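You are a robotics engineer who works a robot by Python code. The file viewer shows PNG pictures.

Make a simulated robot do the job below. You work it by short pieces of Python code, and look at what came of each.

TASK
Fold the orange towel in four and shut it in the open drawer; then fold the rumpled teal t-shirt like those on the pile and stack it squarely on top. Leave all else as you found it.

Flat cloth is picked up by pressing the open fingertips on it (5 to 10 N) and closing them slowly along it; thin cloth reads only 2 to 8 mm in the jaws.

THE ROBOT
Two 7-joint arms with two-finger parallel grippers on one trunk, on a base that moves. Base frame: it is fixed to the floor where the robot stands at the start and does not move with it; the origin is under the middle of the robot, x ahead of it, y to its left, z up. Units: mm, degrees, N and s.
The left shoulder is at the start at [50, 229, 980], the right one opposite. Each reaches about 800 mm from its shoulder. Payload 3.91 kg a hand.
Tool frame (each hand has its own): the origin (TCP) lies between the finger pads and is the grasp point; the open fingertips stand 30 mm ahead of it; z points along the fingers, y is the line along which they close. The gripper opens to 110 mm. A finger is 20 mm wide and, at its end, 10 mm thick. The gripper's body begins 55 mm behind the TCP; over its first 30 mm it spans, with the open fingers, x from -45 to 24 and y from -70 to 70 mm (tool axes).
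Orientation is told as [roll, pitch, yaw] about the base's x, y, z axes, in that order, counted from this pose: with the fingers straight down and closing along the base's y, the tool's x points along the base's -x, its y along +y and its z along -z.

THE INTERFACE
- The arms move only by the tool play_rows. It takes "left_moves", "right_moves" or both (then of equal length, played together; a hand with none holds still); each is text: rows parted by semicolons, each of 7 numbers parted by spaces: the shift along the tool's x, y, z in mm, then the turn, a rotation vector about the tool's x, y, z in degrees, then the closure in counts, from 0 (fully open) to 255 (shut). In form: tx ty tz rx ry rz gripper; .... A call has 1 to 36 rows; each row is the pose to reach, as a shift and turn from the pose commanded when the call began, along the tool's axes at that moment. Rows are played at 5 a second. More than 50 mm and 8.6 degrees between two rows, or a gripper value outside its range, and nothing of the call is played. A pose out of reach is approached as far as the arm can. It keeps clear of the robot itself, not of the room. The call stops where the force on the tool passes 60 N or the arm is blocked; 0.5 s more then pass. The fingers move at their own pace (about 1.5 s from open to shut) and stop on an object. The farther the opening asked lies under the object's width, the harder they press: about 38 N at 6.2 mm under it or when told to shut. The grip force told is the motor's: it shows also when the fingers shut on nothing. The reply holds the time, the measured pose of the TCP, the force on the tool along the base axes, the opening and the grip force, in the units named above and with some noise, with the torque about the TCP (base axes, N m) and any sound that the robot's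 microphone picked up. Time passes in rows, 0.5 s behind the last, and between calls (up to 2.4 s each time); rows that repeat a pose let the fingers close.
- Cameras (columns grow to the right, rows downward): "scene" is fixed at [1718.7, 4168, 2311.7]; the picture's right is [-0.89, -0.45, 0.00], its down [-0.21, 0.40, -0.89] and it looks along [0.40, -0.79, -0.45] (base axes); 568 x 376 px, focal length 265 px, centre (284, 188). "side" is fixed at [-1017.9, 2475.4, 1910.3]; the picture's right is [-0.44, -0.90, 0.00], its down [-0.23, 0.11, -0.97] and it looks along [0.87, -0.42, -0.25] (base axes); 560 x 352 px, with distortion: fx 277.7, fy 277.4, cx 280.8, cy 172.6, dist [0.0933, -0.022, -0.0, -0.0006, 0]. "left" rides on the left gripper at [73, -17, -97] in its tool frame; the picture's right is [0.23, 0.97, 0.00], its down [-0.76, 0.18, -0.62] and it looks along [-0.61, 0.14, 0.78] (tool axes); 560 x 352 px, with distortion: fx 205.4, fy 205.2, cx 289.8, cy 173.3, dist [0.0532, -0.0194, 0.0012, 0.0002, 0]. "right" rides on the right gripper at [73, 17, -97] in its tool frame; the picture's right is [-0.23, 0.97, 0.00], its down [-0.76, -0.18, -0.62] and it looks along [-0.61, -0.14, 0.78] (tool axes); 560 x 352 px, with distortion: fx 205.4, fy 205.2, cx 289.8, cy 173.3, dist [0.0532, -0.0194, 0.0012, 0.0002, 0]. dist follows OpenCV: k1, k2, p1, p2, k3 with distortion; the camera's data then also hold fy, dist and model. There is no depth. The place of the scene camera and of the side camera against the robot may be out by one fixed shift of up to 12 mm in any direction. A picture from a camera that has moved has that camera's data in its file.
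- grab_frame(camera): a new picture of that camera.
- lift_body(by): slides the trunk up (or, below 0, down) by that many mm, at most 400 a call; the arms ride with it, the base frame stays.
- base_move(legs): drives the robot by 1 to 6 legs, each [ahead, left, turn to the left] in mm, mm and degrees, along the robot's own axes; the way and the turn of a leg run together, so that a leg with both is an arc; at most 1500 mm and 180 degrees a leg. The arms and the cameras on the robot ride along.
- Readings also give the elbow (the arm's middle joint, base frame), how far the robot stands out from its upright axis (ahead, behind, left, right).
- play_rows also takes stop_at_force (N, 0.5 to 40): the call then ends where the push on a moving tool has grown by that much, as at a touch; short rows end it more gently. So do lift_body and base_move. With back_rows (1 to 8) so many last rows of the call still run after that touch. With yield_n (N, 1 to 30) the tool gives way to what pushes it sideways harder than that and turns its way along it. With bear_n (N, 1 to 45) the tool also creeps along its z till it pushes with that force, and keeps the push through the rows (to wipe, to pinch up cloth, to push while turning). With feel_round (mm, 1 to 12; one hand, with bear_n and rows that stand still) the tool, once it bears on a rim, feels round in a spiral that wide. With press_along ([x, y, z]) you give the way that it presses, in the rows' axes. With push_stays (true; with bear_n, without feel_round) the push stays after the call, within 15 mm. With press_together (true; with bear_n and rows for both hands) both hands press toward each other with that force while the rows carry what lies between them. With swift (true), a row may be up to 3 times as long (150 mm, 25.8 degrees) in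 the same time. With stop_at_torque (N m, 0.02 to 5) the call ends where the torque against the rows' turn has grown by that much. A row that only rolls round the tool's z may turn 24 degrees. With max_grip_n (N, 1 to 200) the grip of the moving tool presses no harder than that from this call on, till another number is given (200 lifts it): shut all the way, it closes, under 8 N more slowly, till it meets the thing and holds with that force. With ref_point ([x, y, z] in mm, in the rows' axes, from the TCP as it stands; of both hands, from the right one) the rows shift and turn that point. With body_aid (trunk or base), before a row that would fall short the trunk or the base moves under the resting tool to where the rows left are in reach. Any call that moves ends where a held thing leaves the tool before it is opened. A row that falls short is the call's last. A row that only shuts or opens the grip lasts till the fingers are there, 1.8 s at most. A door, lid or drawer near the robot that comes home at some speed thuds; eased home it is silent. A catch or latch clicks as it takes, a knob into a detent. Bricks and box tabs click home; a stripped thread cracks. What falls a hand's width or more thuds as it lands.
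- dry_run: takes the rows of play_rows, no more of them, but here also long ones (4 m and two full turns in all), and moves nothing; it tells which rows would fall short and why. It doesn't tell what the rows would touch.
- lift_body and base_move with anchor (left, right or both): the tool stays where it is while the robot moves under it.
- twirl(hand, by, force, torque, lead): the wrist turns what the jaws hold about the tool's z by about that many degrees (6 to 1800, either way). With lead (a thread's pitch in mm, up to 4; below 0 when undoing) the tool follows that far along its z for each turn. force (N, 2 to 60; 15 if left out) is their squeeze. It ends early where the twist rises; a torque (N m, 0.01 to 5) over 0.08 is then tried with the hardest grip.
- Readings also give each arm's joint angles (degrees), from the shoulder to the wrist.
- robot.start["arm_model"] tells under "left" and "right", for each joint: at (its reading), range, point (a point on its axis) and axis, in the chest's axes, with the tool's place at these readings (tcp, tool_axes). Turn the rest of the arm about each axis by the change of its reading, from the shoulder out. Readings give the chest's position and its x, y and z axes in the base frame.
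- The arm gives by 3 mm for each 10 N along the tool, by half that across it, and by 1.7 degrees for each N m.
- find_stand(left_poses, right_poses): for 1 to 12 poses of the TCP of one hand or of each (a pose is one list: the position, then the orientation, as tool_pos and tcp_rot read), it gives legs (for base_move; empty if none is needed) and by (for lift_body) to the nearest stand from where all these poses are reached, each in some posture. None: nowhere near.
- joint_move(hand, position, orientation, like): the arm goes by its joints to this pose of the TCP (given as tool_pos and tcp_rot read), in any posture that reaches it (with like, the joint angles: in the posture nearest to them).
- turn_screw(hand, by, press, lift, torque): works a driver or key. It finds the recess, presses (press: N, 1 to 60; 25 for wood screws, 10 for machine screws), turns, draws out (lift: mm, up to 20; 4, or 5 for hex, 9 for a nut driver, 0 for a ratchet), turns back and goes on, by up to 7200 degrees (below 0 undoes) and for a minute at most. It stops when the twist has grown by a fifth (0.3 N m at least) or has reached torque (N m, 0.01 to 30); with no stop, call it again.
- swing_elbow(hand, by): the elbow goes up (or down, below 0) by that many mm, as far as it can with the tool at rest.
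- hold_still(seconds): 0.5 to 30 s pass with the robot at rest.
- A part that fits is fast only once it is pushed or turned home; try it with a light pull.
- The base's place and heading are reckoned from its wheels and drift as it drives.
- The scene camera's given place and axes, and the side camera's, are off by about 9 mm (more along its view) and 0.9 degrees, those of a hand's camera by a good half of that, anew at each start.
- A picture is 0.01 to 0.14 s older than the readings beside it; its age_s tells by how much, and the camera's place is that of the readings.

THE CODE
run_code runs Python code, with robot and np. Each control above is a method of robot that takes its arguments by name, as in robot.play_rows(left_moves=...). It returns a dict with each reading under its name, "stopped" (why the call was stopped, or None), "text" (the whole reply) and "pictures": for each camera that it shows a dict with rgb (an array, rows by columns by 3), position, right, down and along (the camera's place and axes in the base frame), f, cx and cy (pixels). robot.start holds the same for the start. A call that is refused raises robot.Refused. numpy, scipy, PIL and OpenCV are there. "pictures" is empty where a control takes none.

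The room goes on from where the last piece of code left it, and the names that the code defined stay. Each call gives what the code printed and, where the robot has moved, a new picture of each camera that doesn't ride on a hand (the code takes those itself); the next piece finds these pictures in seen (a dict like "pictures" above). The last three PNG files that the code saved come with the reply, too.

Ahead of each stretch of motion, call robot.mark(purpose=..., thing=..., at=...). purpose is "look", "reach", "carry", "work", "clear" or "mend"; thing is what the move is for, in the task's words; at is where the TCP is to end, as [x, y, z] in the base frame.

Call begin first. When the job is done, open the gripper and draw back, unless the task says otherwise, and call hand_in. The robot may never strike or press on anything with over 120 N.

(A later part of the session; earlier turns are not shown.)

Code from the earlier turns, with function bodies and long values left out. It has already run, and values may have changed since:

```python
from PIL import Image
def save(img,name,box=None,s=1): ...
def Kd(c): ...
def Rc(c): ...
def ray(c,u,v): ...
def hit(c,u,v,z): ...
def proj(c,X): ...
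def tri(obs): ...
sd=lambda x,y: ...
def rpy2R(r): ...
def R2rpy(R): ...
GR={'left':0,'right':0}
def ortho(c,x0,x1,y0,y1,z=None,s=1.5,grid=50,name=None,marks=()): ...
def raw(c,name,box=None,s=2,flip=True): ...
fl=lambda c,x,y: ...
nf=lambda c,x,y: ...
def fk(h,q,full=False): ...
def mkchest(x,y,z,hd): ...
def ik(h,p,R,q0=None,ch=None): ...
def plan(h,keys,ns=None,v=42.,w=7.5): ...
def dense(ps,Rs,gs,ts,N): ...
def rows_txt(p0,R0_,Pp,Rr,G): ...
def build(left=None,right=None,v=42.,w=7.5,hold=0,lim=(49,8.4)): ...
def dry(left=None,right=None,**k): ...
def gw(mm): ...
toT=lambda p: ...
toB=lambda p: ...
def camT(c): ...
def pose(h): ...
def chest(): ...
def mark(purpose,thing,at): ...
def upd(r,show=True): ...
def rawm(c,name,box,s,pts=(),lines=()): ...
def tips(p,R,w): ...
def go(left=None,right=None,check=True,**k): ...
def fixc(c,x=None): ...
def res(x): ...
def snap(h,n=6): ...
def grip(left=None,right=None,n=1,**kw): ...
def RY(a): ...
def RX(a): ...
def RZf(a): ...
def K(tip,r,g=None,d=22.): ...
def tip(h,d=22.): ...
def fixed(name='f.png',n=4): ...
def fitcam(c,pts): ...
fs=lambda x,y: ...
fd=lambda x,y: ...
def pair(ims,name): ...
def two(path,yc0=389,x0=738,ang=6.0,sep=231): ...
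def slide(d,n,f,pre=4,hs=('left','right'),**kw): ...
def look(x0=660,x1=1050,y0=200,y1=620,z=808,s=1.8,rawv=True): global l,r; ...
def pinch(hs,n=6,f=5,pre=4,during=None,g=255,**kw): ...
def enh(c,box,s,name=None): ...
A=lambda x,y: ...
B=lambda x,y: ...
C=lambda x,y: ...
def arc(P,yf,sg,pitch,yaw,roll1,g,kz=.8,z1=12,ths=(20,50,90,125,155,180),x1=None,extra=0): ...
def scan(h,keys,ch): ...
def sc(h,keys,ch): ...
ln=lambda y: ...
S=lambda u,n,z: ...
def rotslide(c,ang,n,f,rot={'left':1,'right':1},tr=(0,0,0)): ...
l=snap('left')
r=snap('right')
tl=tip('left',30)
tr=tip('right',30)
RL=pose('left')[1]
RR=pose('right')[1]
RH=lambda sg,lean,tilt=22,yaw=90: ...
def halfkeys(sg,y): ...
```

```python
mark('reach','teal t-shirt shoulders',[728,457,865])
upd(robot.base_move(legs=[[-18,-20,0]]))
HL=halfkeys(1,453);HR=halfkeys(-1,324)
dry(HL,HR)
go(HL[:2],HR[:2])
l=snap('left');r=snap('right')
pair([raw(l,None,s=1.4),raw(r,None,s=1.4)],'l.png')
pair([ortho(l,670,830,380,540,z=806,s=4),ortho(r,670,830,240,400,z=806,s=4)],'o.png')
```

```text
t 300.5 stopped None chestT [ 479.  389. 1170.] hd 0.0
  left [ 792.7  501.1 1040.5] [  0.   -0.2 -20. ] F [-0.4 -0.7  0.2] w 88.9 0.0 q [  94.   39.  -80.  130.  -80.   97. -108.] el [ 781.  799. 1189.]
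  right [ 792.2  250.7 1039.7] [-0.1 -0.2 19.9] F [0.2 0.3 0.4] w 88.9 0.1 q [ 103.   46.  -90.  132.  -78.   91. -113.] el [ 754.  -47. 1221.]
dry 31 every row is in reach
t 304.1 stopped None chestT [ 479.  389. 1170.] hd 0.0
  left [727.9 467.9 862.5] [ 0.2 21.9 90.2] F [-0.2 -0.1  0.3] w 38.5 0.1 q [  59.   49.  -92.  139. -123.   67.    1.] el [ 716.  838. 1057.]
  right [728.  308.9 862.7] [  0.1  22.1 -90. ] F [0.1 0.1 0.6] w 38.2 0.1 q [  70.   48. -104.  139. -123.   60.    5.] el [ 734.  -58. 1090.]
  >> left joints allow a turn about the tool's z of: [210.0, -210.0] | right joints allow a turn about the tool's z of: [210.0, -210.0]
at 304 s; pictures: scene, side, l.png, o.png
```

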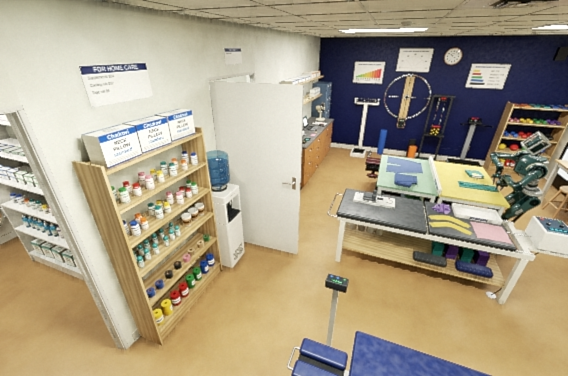

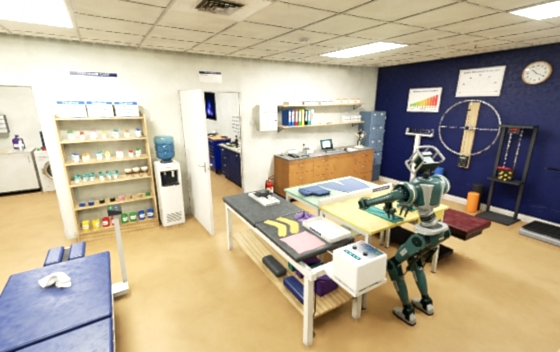

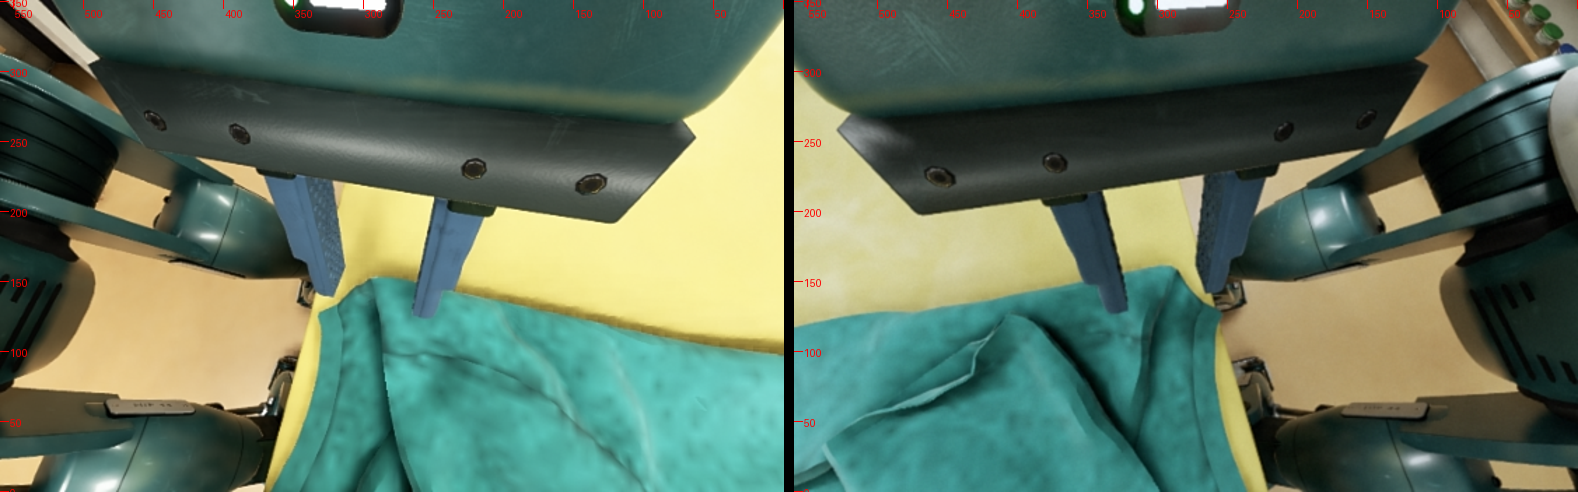

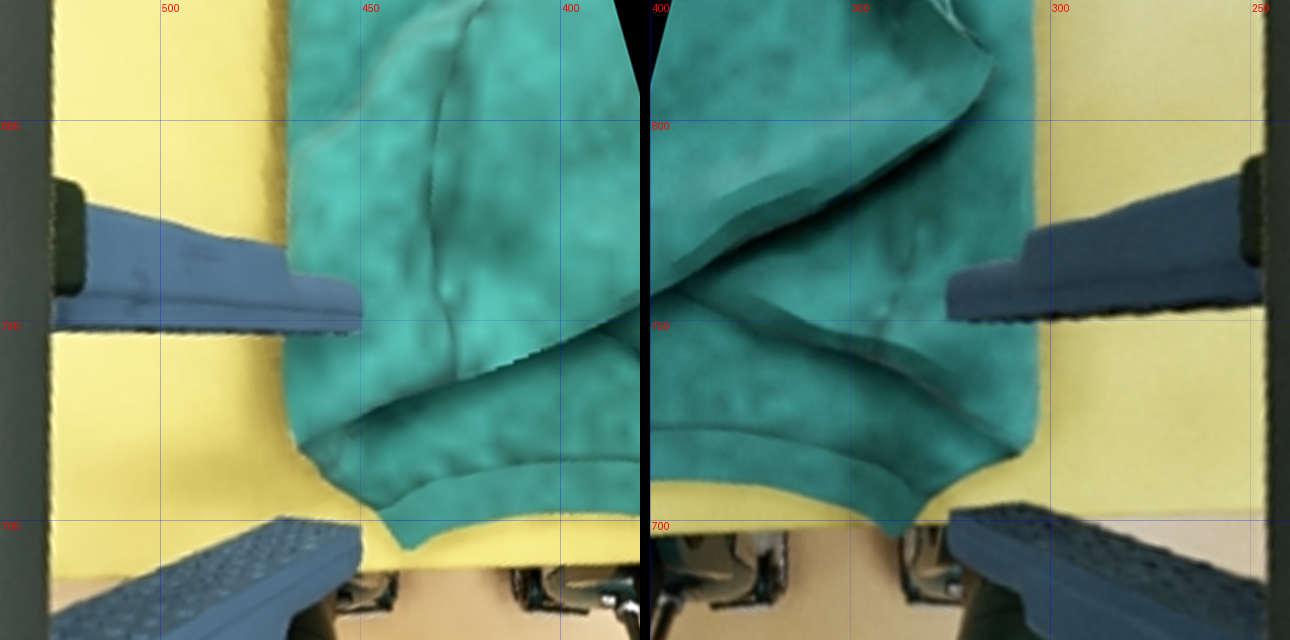

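```python
go([K([720,454,808],RH(1,0),gw(40),30)],[K([724,319,810],RH(-1,0),gw(40),30)],v=14)
pinch(('left','right'),n=6,f=6,pre=4,during={'left':[17,0,0],'right':[17,0,0]})
print(tip('left',30),tip('right',30))
l=snap('left');r=snap('right')
pair([raw(l,None,s=1.4),raw(r,None,s=1.4)],'l.png')
```

```text
t 305.0 stopped None chestT [ 479.  390. 1170.] hd 0.0
  left [720.  465.6 836.2] [-0.1 22.3 89.9] F [-0.1 -0.7  0.5] w 38.5 0.0 q [  55.   48.  -95.  137. -129.   64.    1.] el [ 709.  837. 1042.]
  right [723.9 307.3 838.3] [  0.1  22.1 -89.9] F [0.2 0.2 1. ] w 41.0 0.0 q [  66.   48. -105.  137. -128.   58.    5.] el [ 729.  -58. 1076.]
  >> left joints allow a turn about the tool's z of: [220.0, -230.0] | right joints allow a turn about the tool's z of: [230.0, -210.0]
t 307.5 stopped None chestT [ 478.  390. 1170.] hd 0.0
  left [736.4 463.5 834.2] [-0.1 22.1 89.6] F [-1.6 -0.6  5.7] w 5.0 4.9 q [  56.   47.  -94.  134. -126.   64.   -2.] el [ 715.  833. 1043.]
  right [740.1 310.4 835.3] [ -0.2  22.1 -90. ] F [-1.2  0.   5.4] w 2.2 38.0 q [  67.   47. -104.  134. -124.   57.    2.] el [ 733.  -54. 1077.]
  >> left joints allow a turn about the tool's z of: [210.0, -230.0] | right joints allow a turn about the tool's z of: [230.0, -210.0]
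[736.35681958 452.17025139 806.40418341] [739.99374486 321.71493262 807.50431042]
at 308 s; pictures: scene, side, l.png
```

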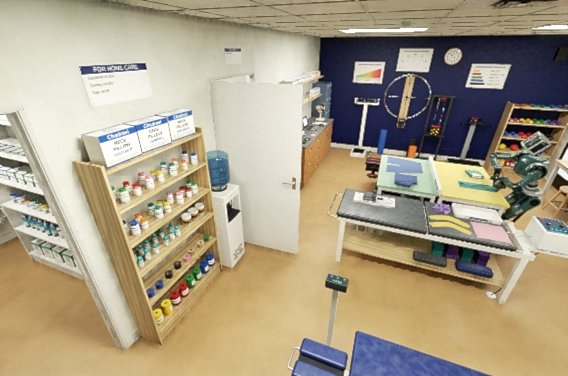

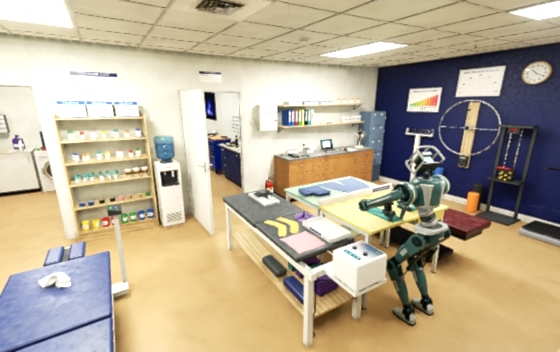

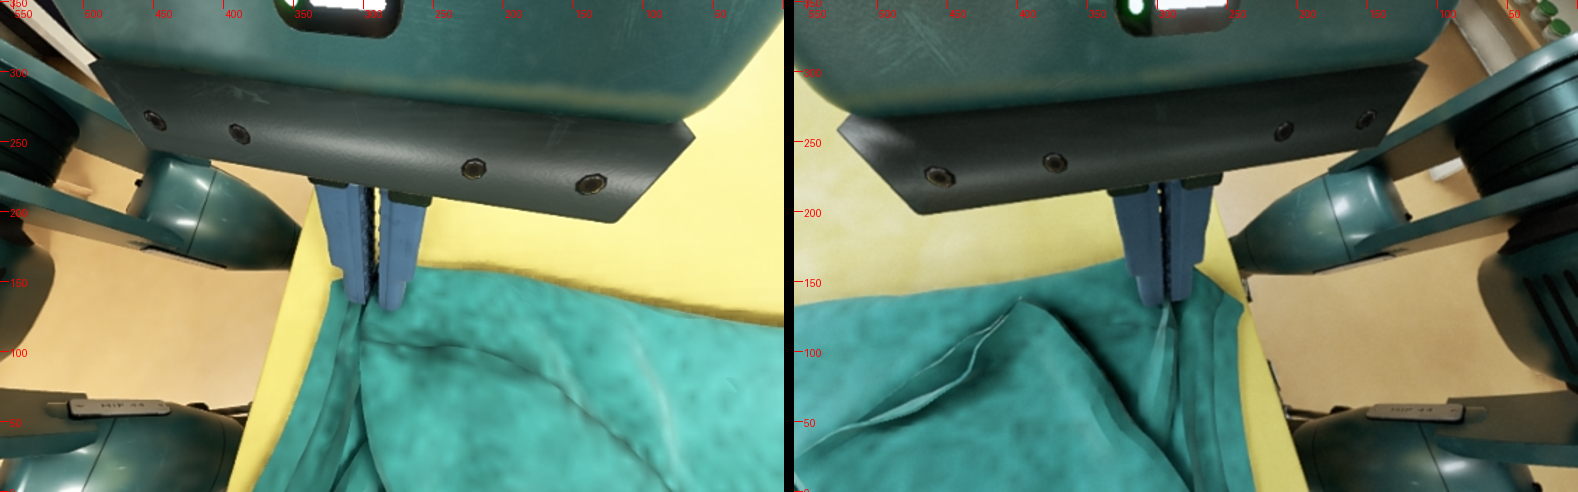

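```python
l=snap('left',10);r=snap('right',10)
pair([raw(l,None,(240,60,350,190),7),raw(r,None,(225,60,335,190),7)],'a.png')
pair([ortho(l,670,830,380,540,z=806,s=4),ortho(r,670,830,240,400,z=806,s=4)],'o.png')
```

```text
at 308 s; pictures: a.png, o.png
```

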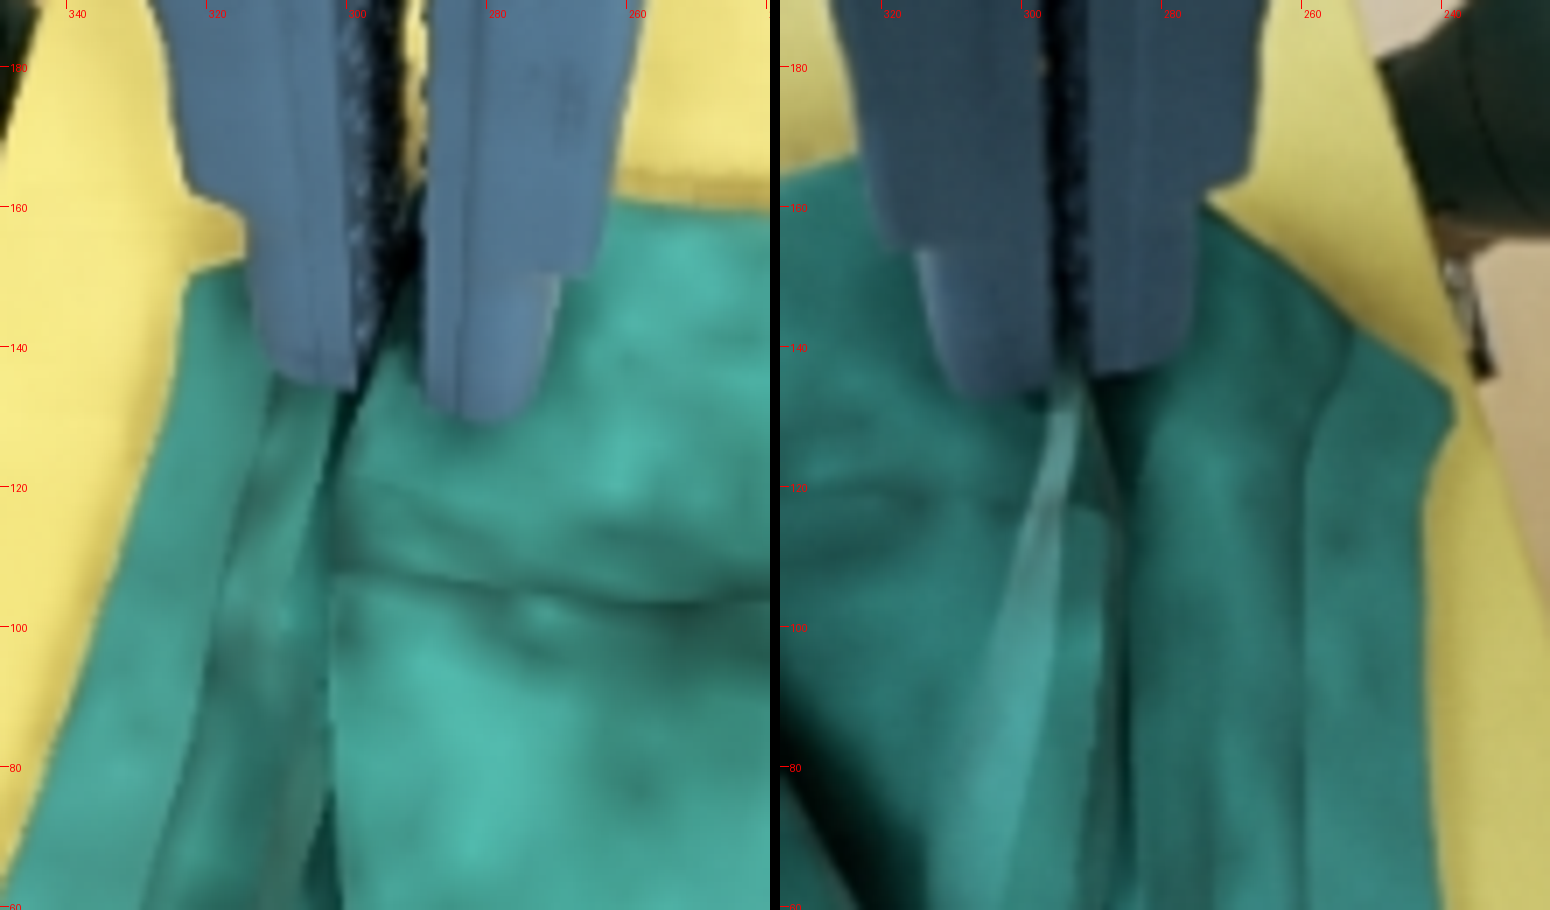

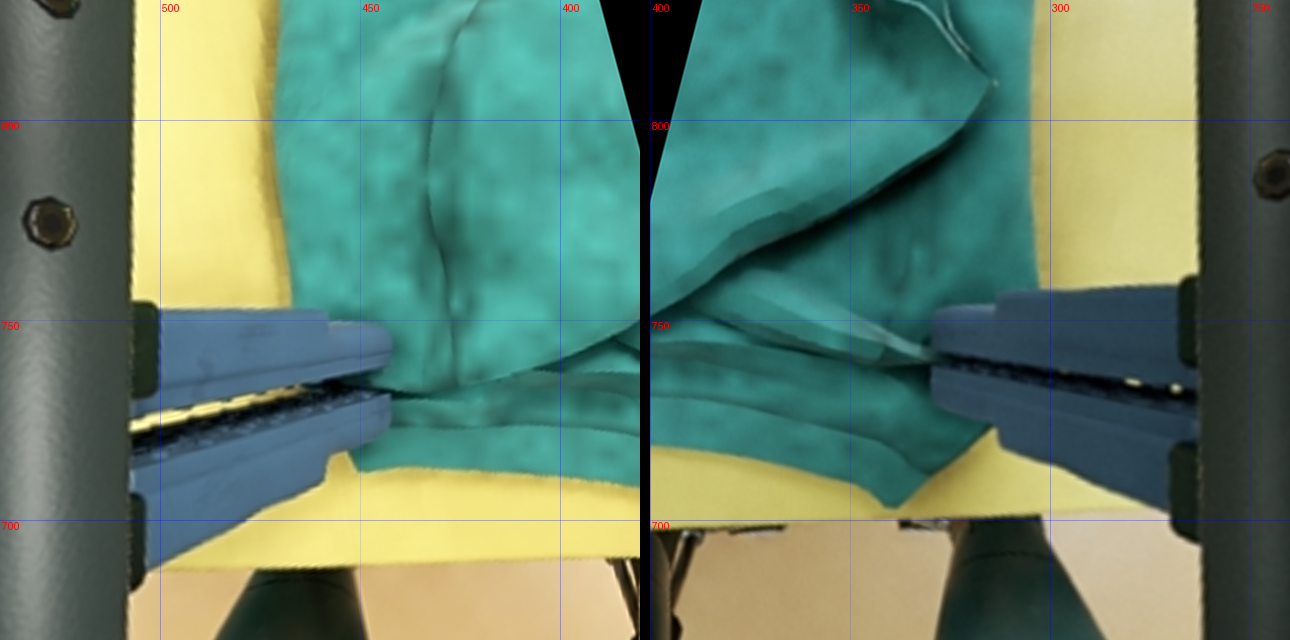

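```python
mark('work','teal t-shirt half fold',[975,456,850])
def up(sg,y): return [K([739,y,825],RH(sg,0),255,30),K([748,y+sg*2,880],RH(sg,3),255,30),K([765,y+sg*3,985],RH(sg,8),255,30)]
go(up(1,453),up(-1,321),v=25)
l=snap('left');r=snap('right')
pair([raw(l,None,s=1.4),raw(r,None,s=1.4)],'l.png')
pair([ortho(l,700,1150,250,550,z=806,s=2),ortho(r,700,1150,250,550,z=806,s=2)],'o.png');a,b=fixed()
```

```text
t 309.8 stopped None chestT [ 479.  389. 1171.] hd 0.0
  left [ 769.8  467.7 1010.1] [ 8.4 21.9 93.5] F [-0.5 -1.2 -0.5] w 2.5 37.9 q [ 78.  47. -74. 134. -82.  79.  -3.] el [ 751.  832. 1129.]
  right [ 769.6  307.  1010.8] [ -8.3  21.6 -93.4] F [0.3 0.5 0.3] w 2.2 38.3 q [ 89.  49. -85. 134. -78.  72.  -4.] el [ 748.  -60. 1168.]
  >> left joints allow a turn about the tool's z of: [170.0, -180.0] | right joints allow a turn about the tool's z of: [180.0, -170.0]
at 310 s; pictures: scene, side, l.png, o.png, f.png
```

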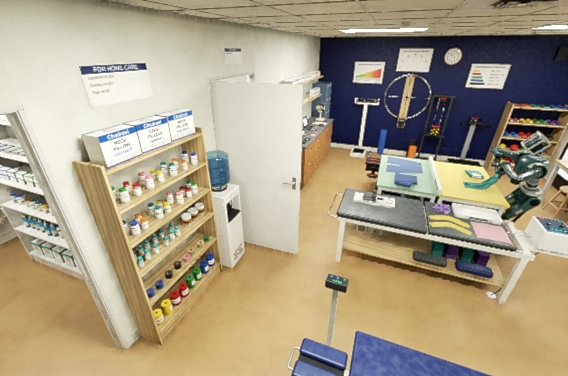

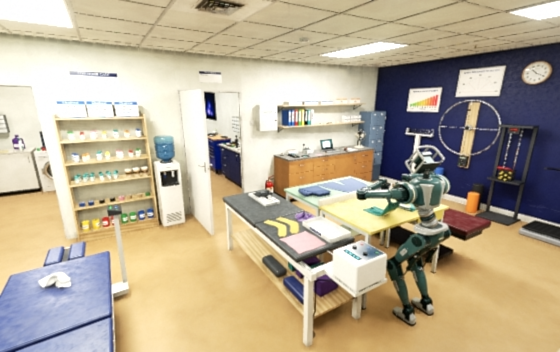

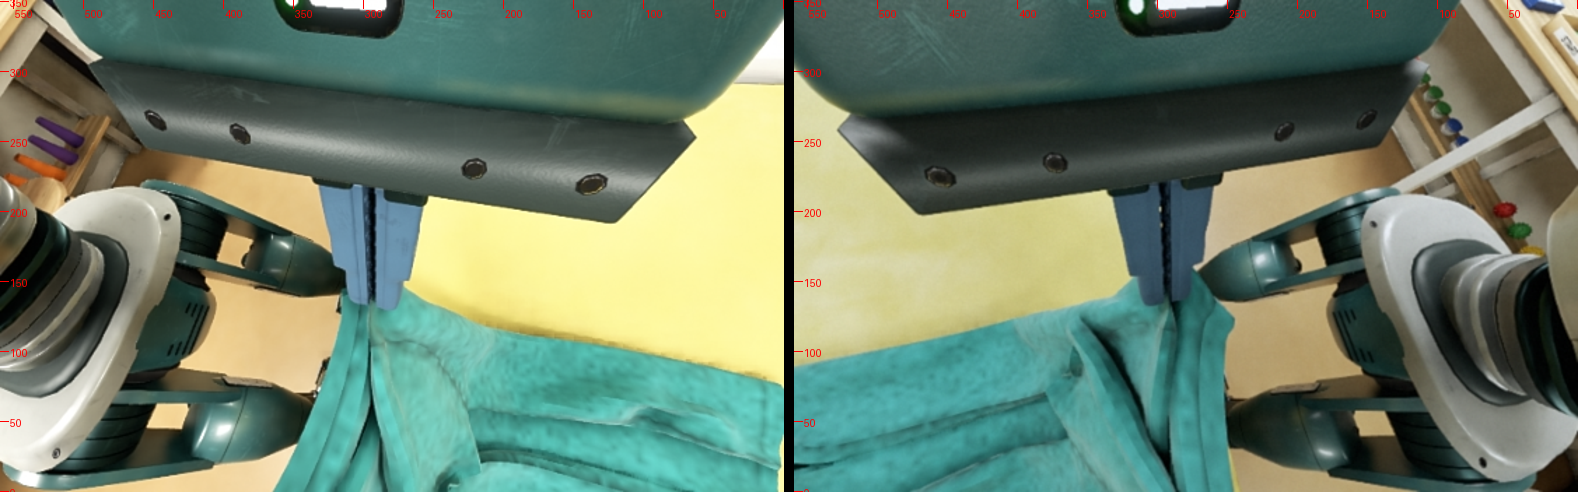

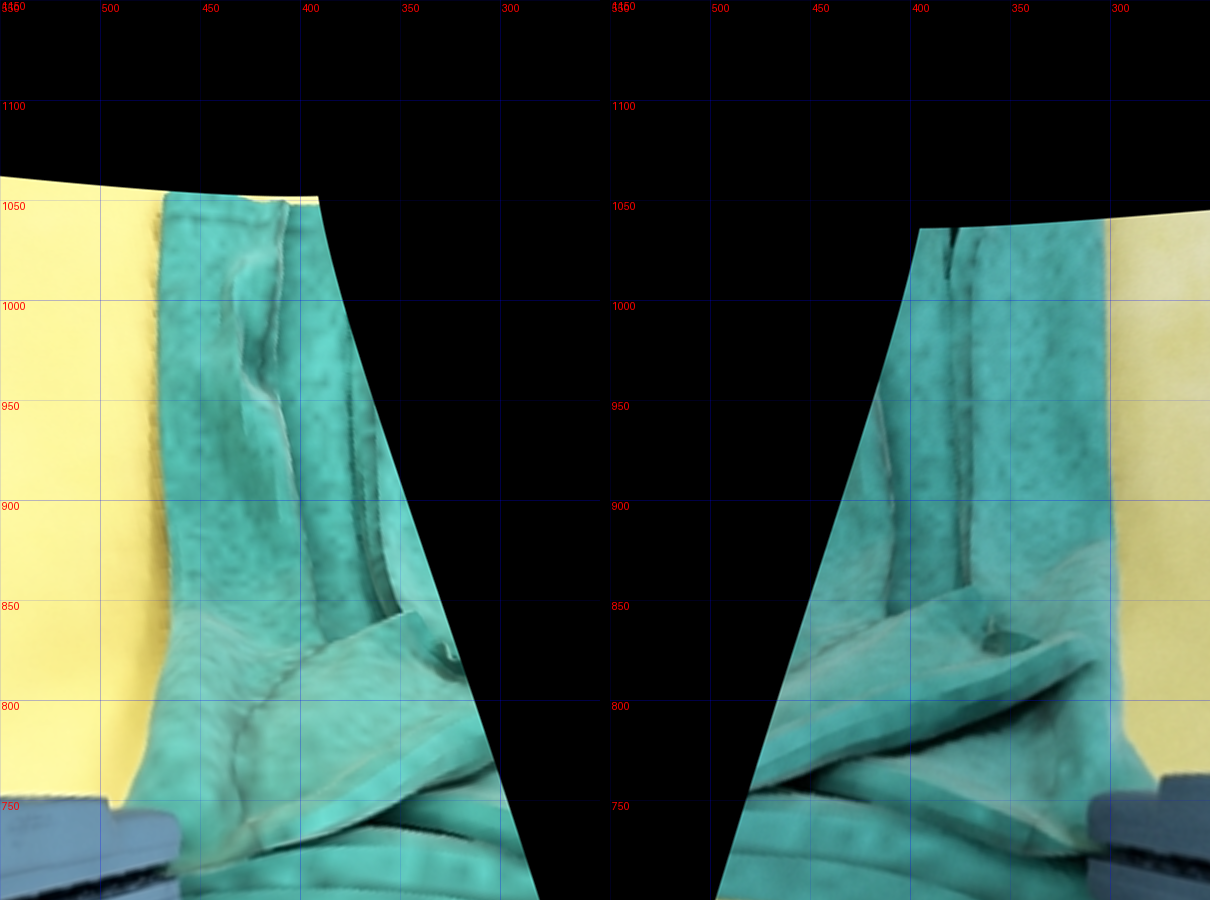

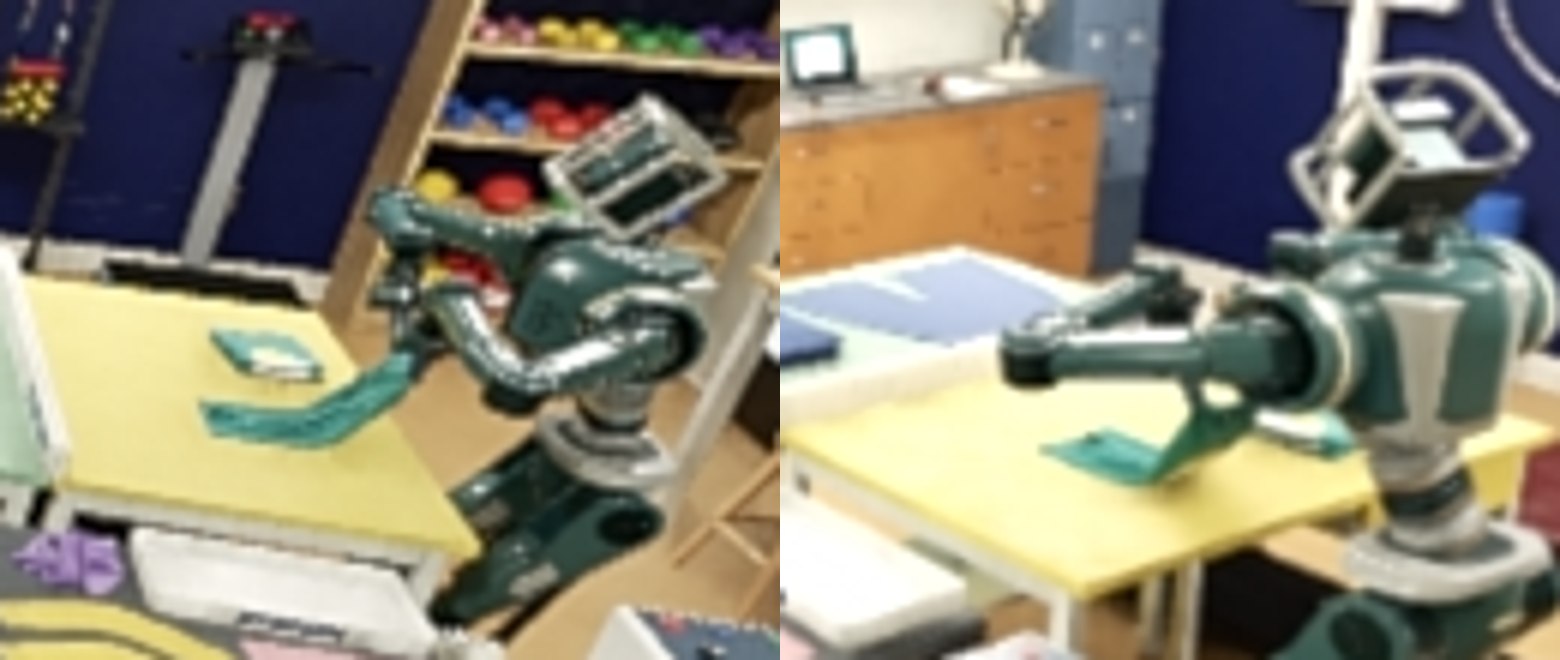

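```python
def up2(sg,y): return [K([762,y,1032],RH(sg,10),255,30),K([785,y,1005],RH(sg,12),255,30),K([825,y,972],RH(sg,16),255,30)]
go(up2(1,456),up2(-1,318),v=25)
l=snap('left');r=snap('right')
pair([raw(l,None,s=1.4),raw(r,None,s=1.4)],'l.png')
pair([ortho(l,700,1150,250,550,z=806,s=2),ortho(r,700,1150,250,550,z=806,s=2)],'o.png');a,b=fixed()
```

```text
t 312.0 stopped None chestT [ 479.  389. 1170.] hd 0.0
  left [832.8 467.2 997.9] [17.4 21.  96.6] F [-0.4 -0.3 -0.3] w 2.5 37.9 q [ 76.  42. -74. 115. -75.  84. -15.] el [ 766.  812. 1117.]
  right [832.4 307.  998. ] [-17.2  21.  -95.8] F [0.2 0.4 0.4] w 2.2 38.0 q [ 86.  44. -86. 115. -70.  77. -18.] el [ 766.  -40. 1156.]
  >> left joints allow a turn about the tool's z of: [160.0, -190.0] | right joints allow a turn about the tool's z of: [230.0, -150.0]
at 315 s; pictures: scene, side, l.png, o.png, f.png
```

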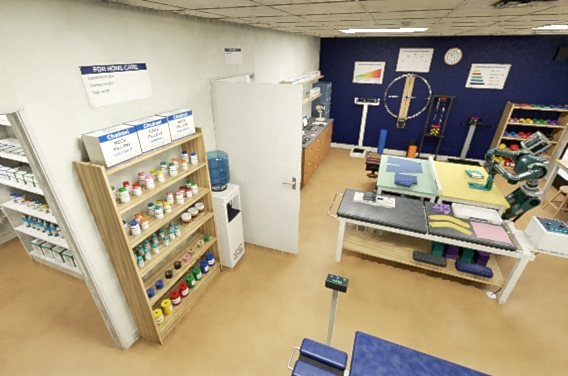

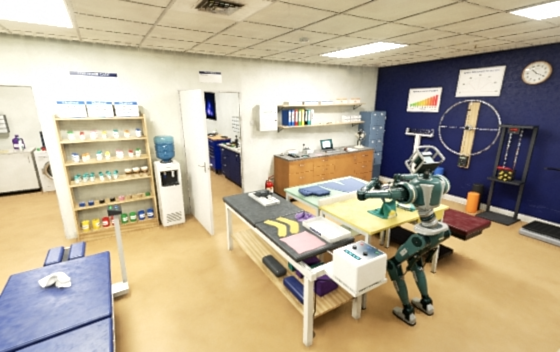

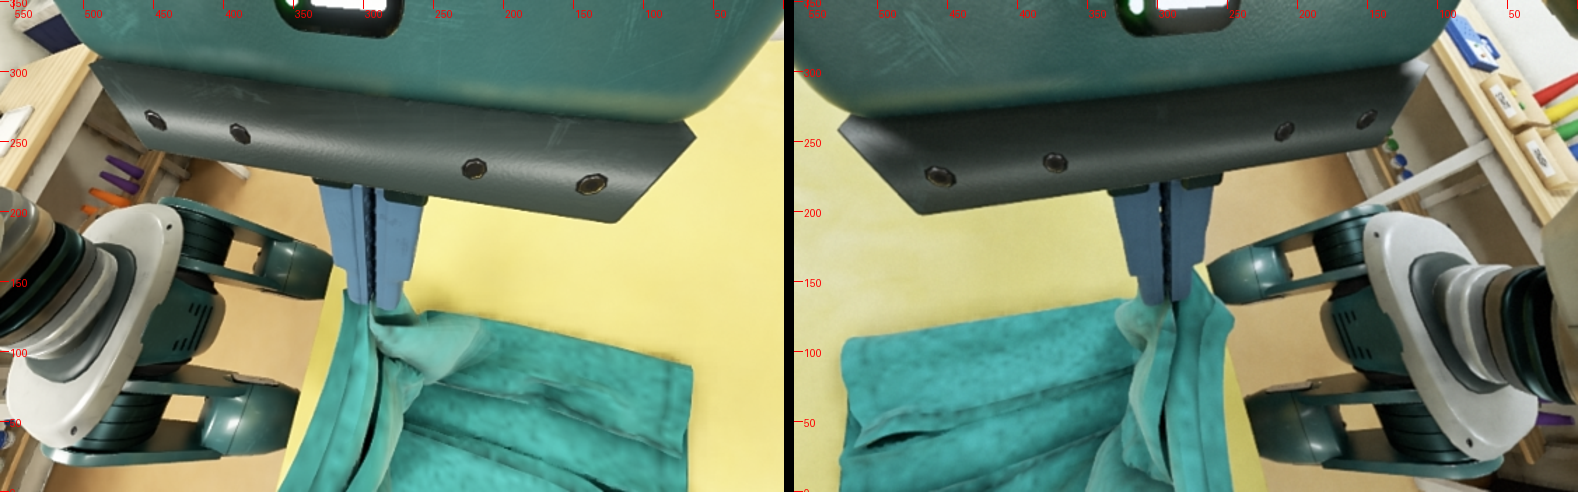

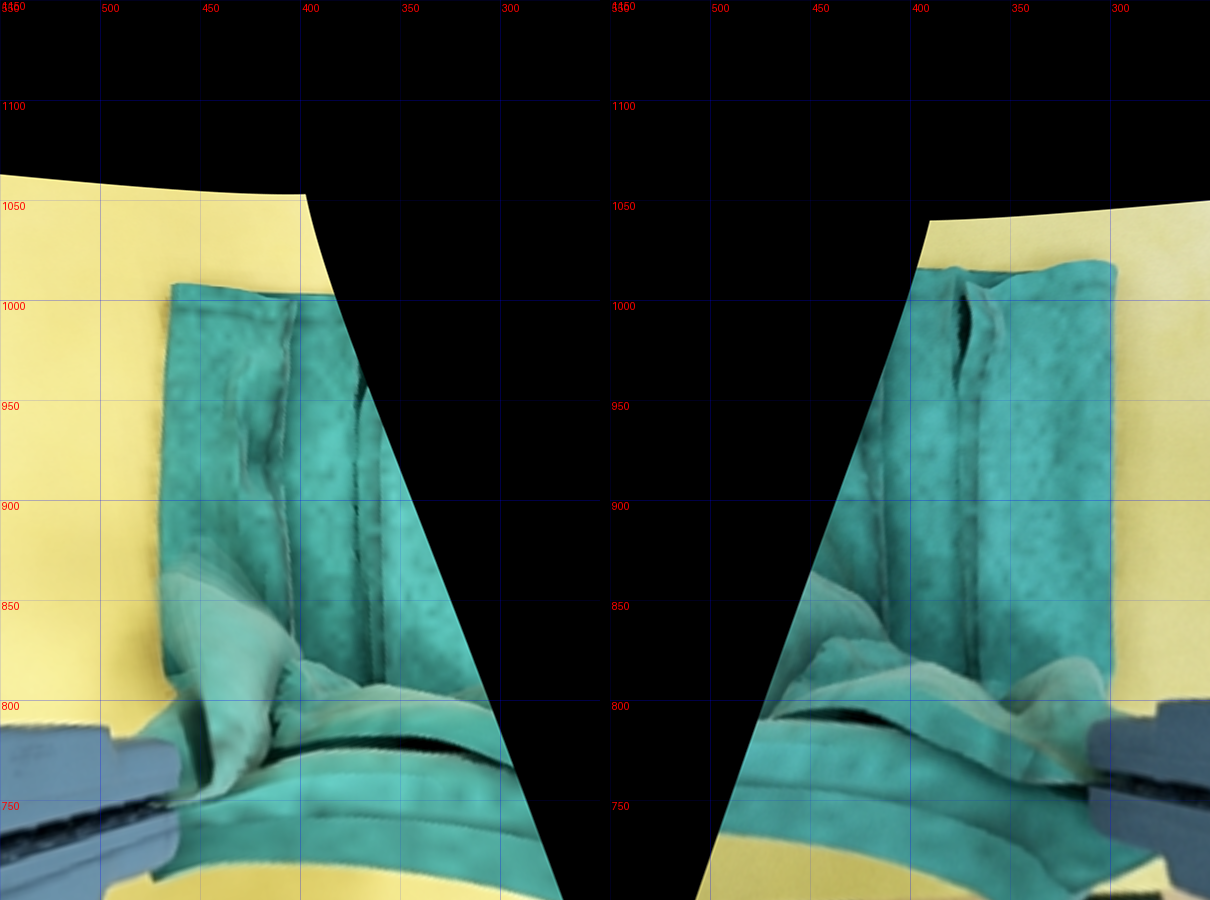

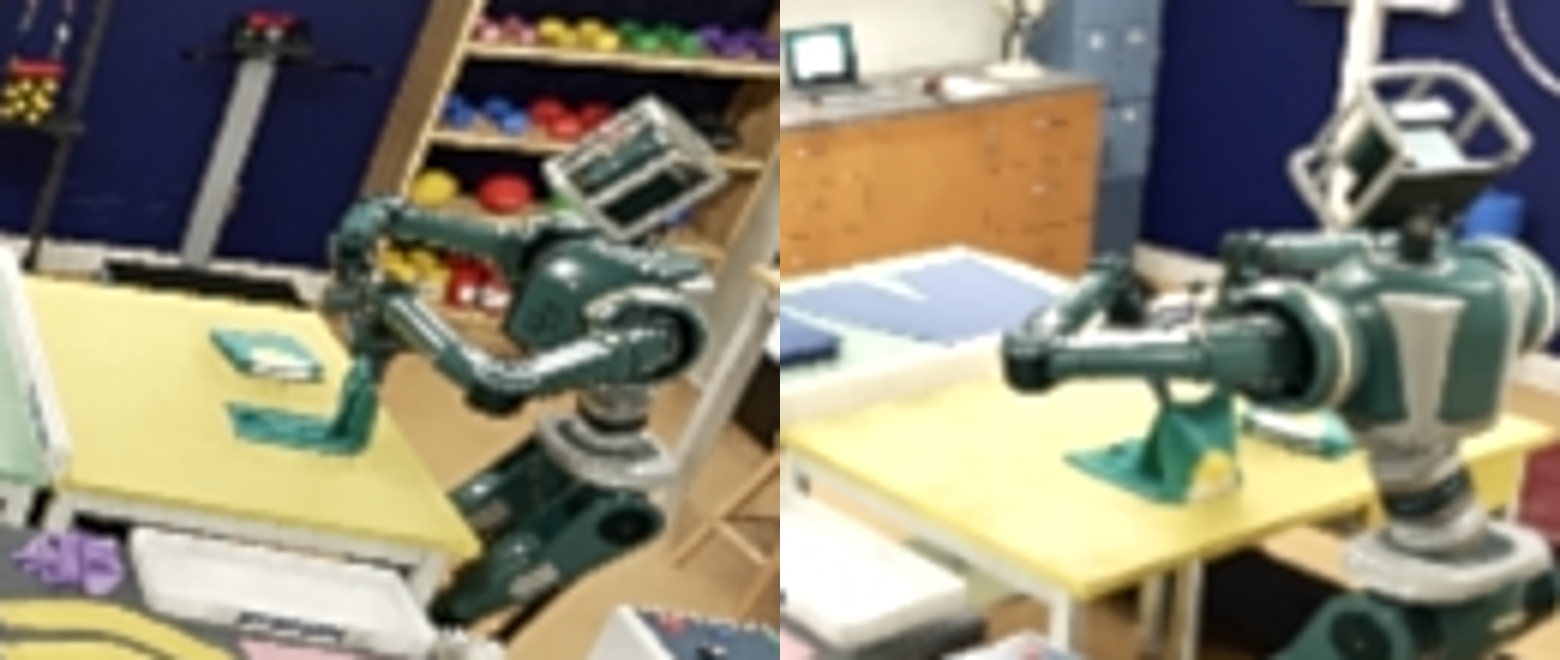

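```python
def dn(sg,y0,y1,dx):
    P=[(872,962,20),(916,937,25),(950,900,29),(972,860,32),(980,832,34)]
    return [K([x+dx*(i+1)/5,y0+(y1-y0)*(i+1)/5,z],RH(sg,le),255,30) for i,(x,z,le) in enumerate(P)]
go(dn(1,456,453,0),dn(-1,318,315,5),v=30)
l=snap('left');r=snap('right')
print(tip('left',30),tip('right',30))
pair([raw(l,None,s=1.4),raw(r,None,s=1.4)],'l.png')
pair([ortho(l,760,1080,250,550,z=812,s=2.5),ortho(r,760,1080,250,550,z=812,s=2.5)],'o.png');a,b=fixed()
```

```text
t 317.2 stopped None chestT [ 479.  390. 1170.] hd 0.0
  left [995.1 463.2 855.3] [ 35.9  18.  102.6] F [-0.4 -0.9  0.4] w 2.5 38.1 q [ 70.   8. -80.  34. -72.  98. -59.] el [ 822.  642. 1070.]
  right [1000.4  304.1  854.5] [ -36.3   18.1 -102.9] F [0.6 0.1 0.9] w 2.2 37.8 q [ 73.   8. -89.  30. -64.  97. -63.] el [ 826.  138. 1080.]
  >> left joints allow a turn about the tool's z of: [110.0, -230.0] | right joints allow a turn about the tool's z of: [240.0, -110.0]
[979.57865701 452.04175348 832.18813858] [984.72347421 315.39448926 831.51857467]
at 318 s; pictures: scene, side, l.png, o.png, f.png
```

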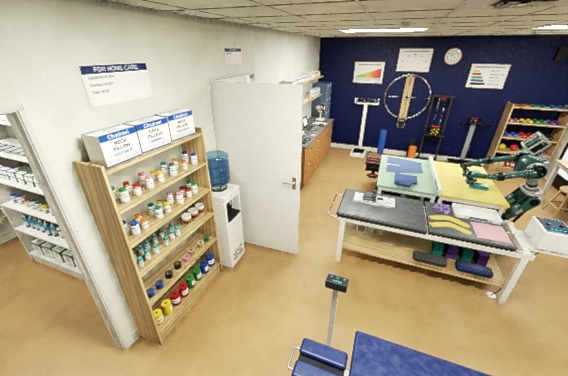

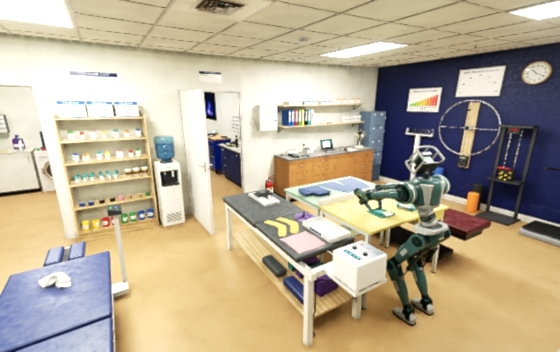

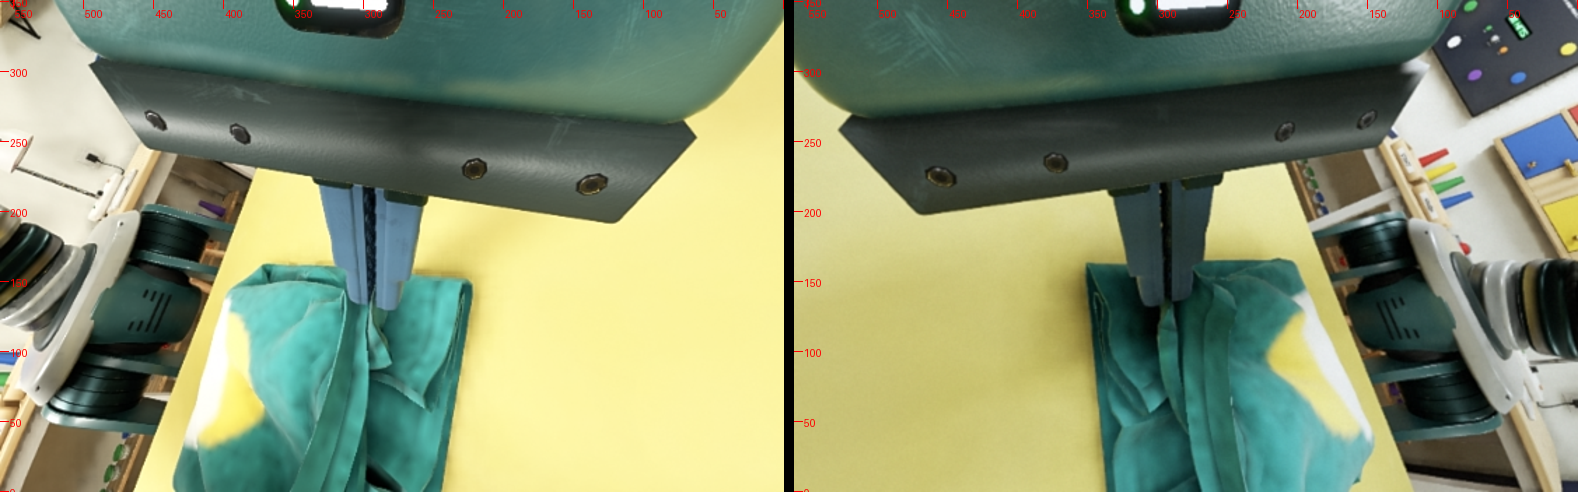

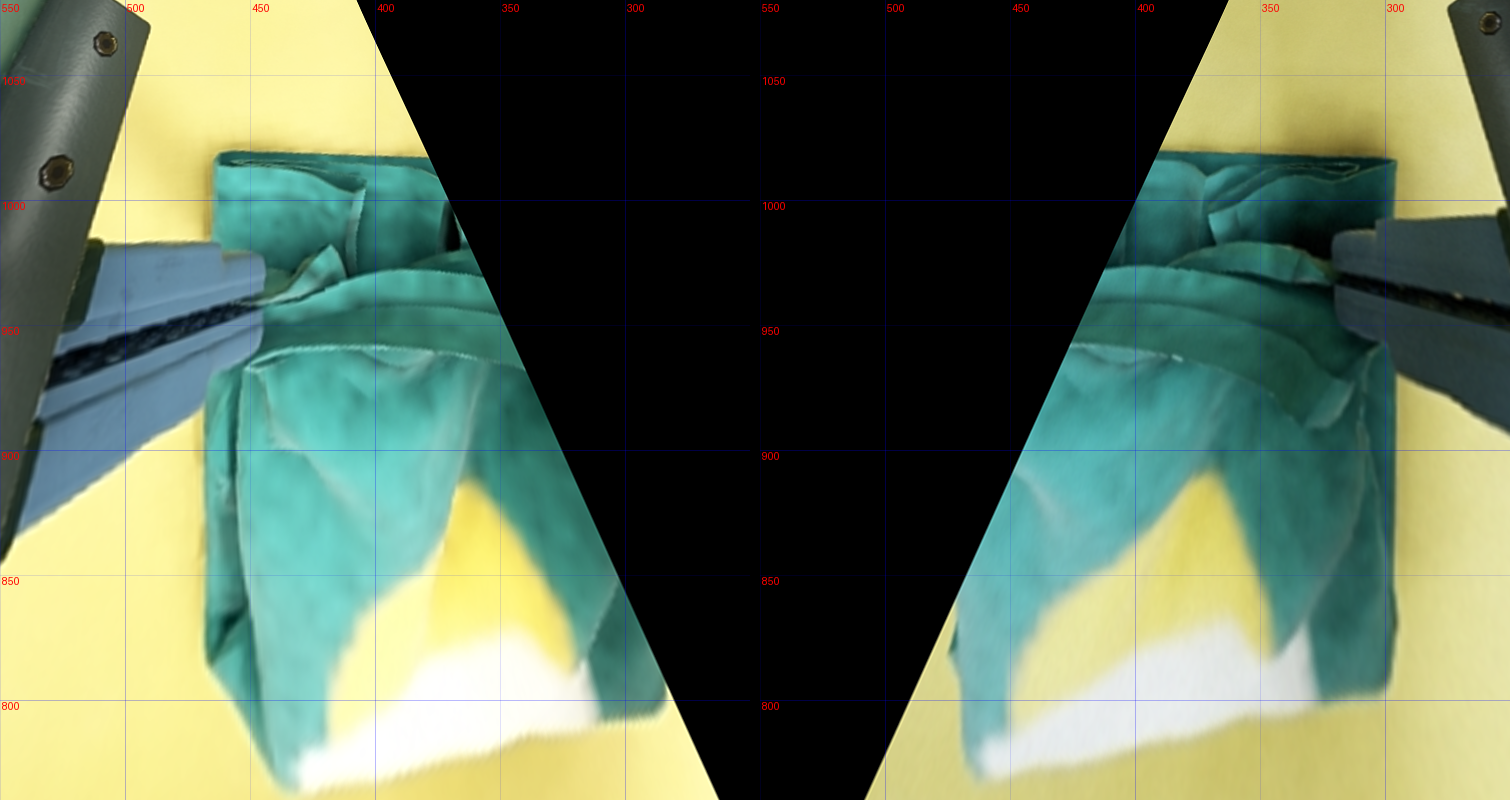

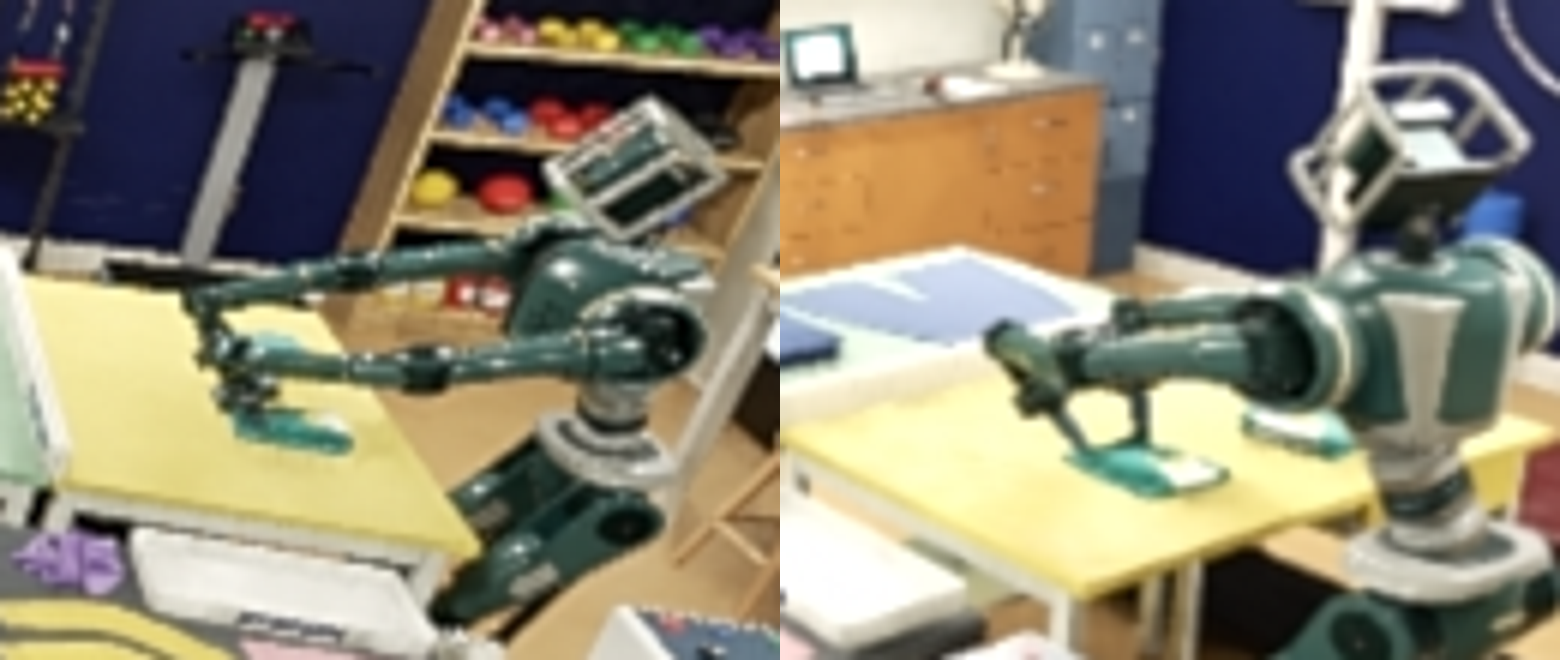

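```python
l=snap('left',10);r=snap('right',10)
raw(l,'a.png',(210,0,450,190),5);raw(r,'b.png',(130,0,370,190),5)
print(l['position'],r['position'])
O=lambda c,x,y,z=812:(c,*proj(c,np.array([[x,y,z]],float))[0])
for n,pl,pr in [('white left',(770,430),(770,462)),('sun top',(889,364),(893,370)),('sun right',(808,321),(817,347)),('white right',(792,310),(797,328)),('white top',(829,345),(833,367))]:
    print(n,tri([O(l,*pl),O(r,*pr)]))
a=snap('scene',10);b=snap('side',10)
A=Image.fromarray(a['rgb']).crop((455,165,500,200)).resize((765,595),Image.BICUBIC);B=Image.fromarray(b['rgb']).crop((360,195,420,228)).resize((900,495),Image.BICUBIC)
pair([A,B],'f.png')
```

```text
[1075.20394771  430.6293947   942.00937266] [1077.49133851  334.13988169  943.66430426]
white left (array([846.6, 430.2, 844.7]), [np.float64(0.1), np.float64(0.1)])
sun top (array([901.5, 368.2, 819.4]), [np.float64(1.1), np.float64(1.1)])
sun right (array([866.3, 344.6, 838.7]), [np.float64(1.5), np.float64(1.5)])
white right (array([836.8, 328.9, 831.6]), [np.float64(0.9), np.float64(0.9)])
white top (array([876. , 361.2, 836. ]), [np.float64(0.7), np.float64(0.7)])
at 318 s; pictures: a.png, b.png, f.png
```

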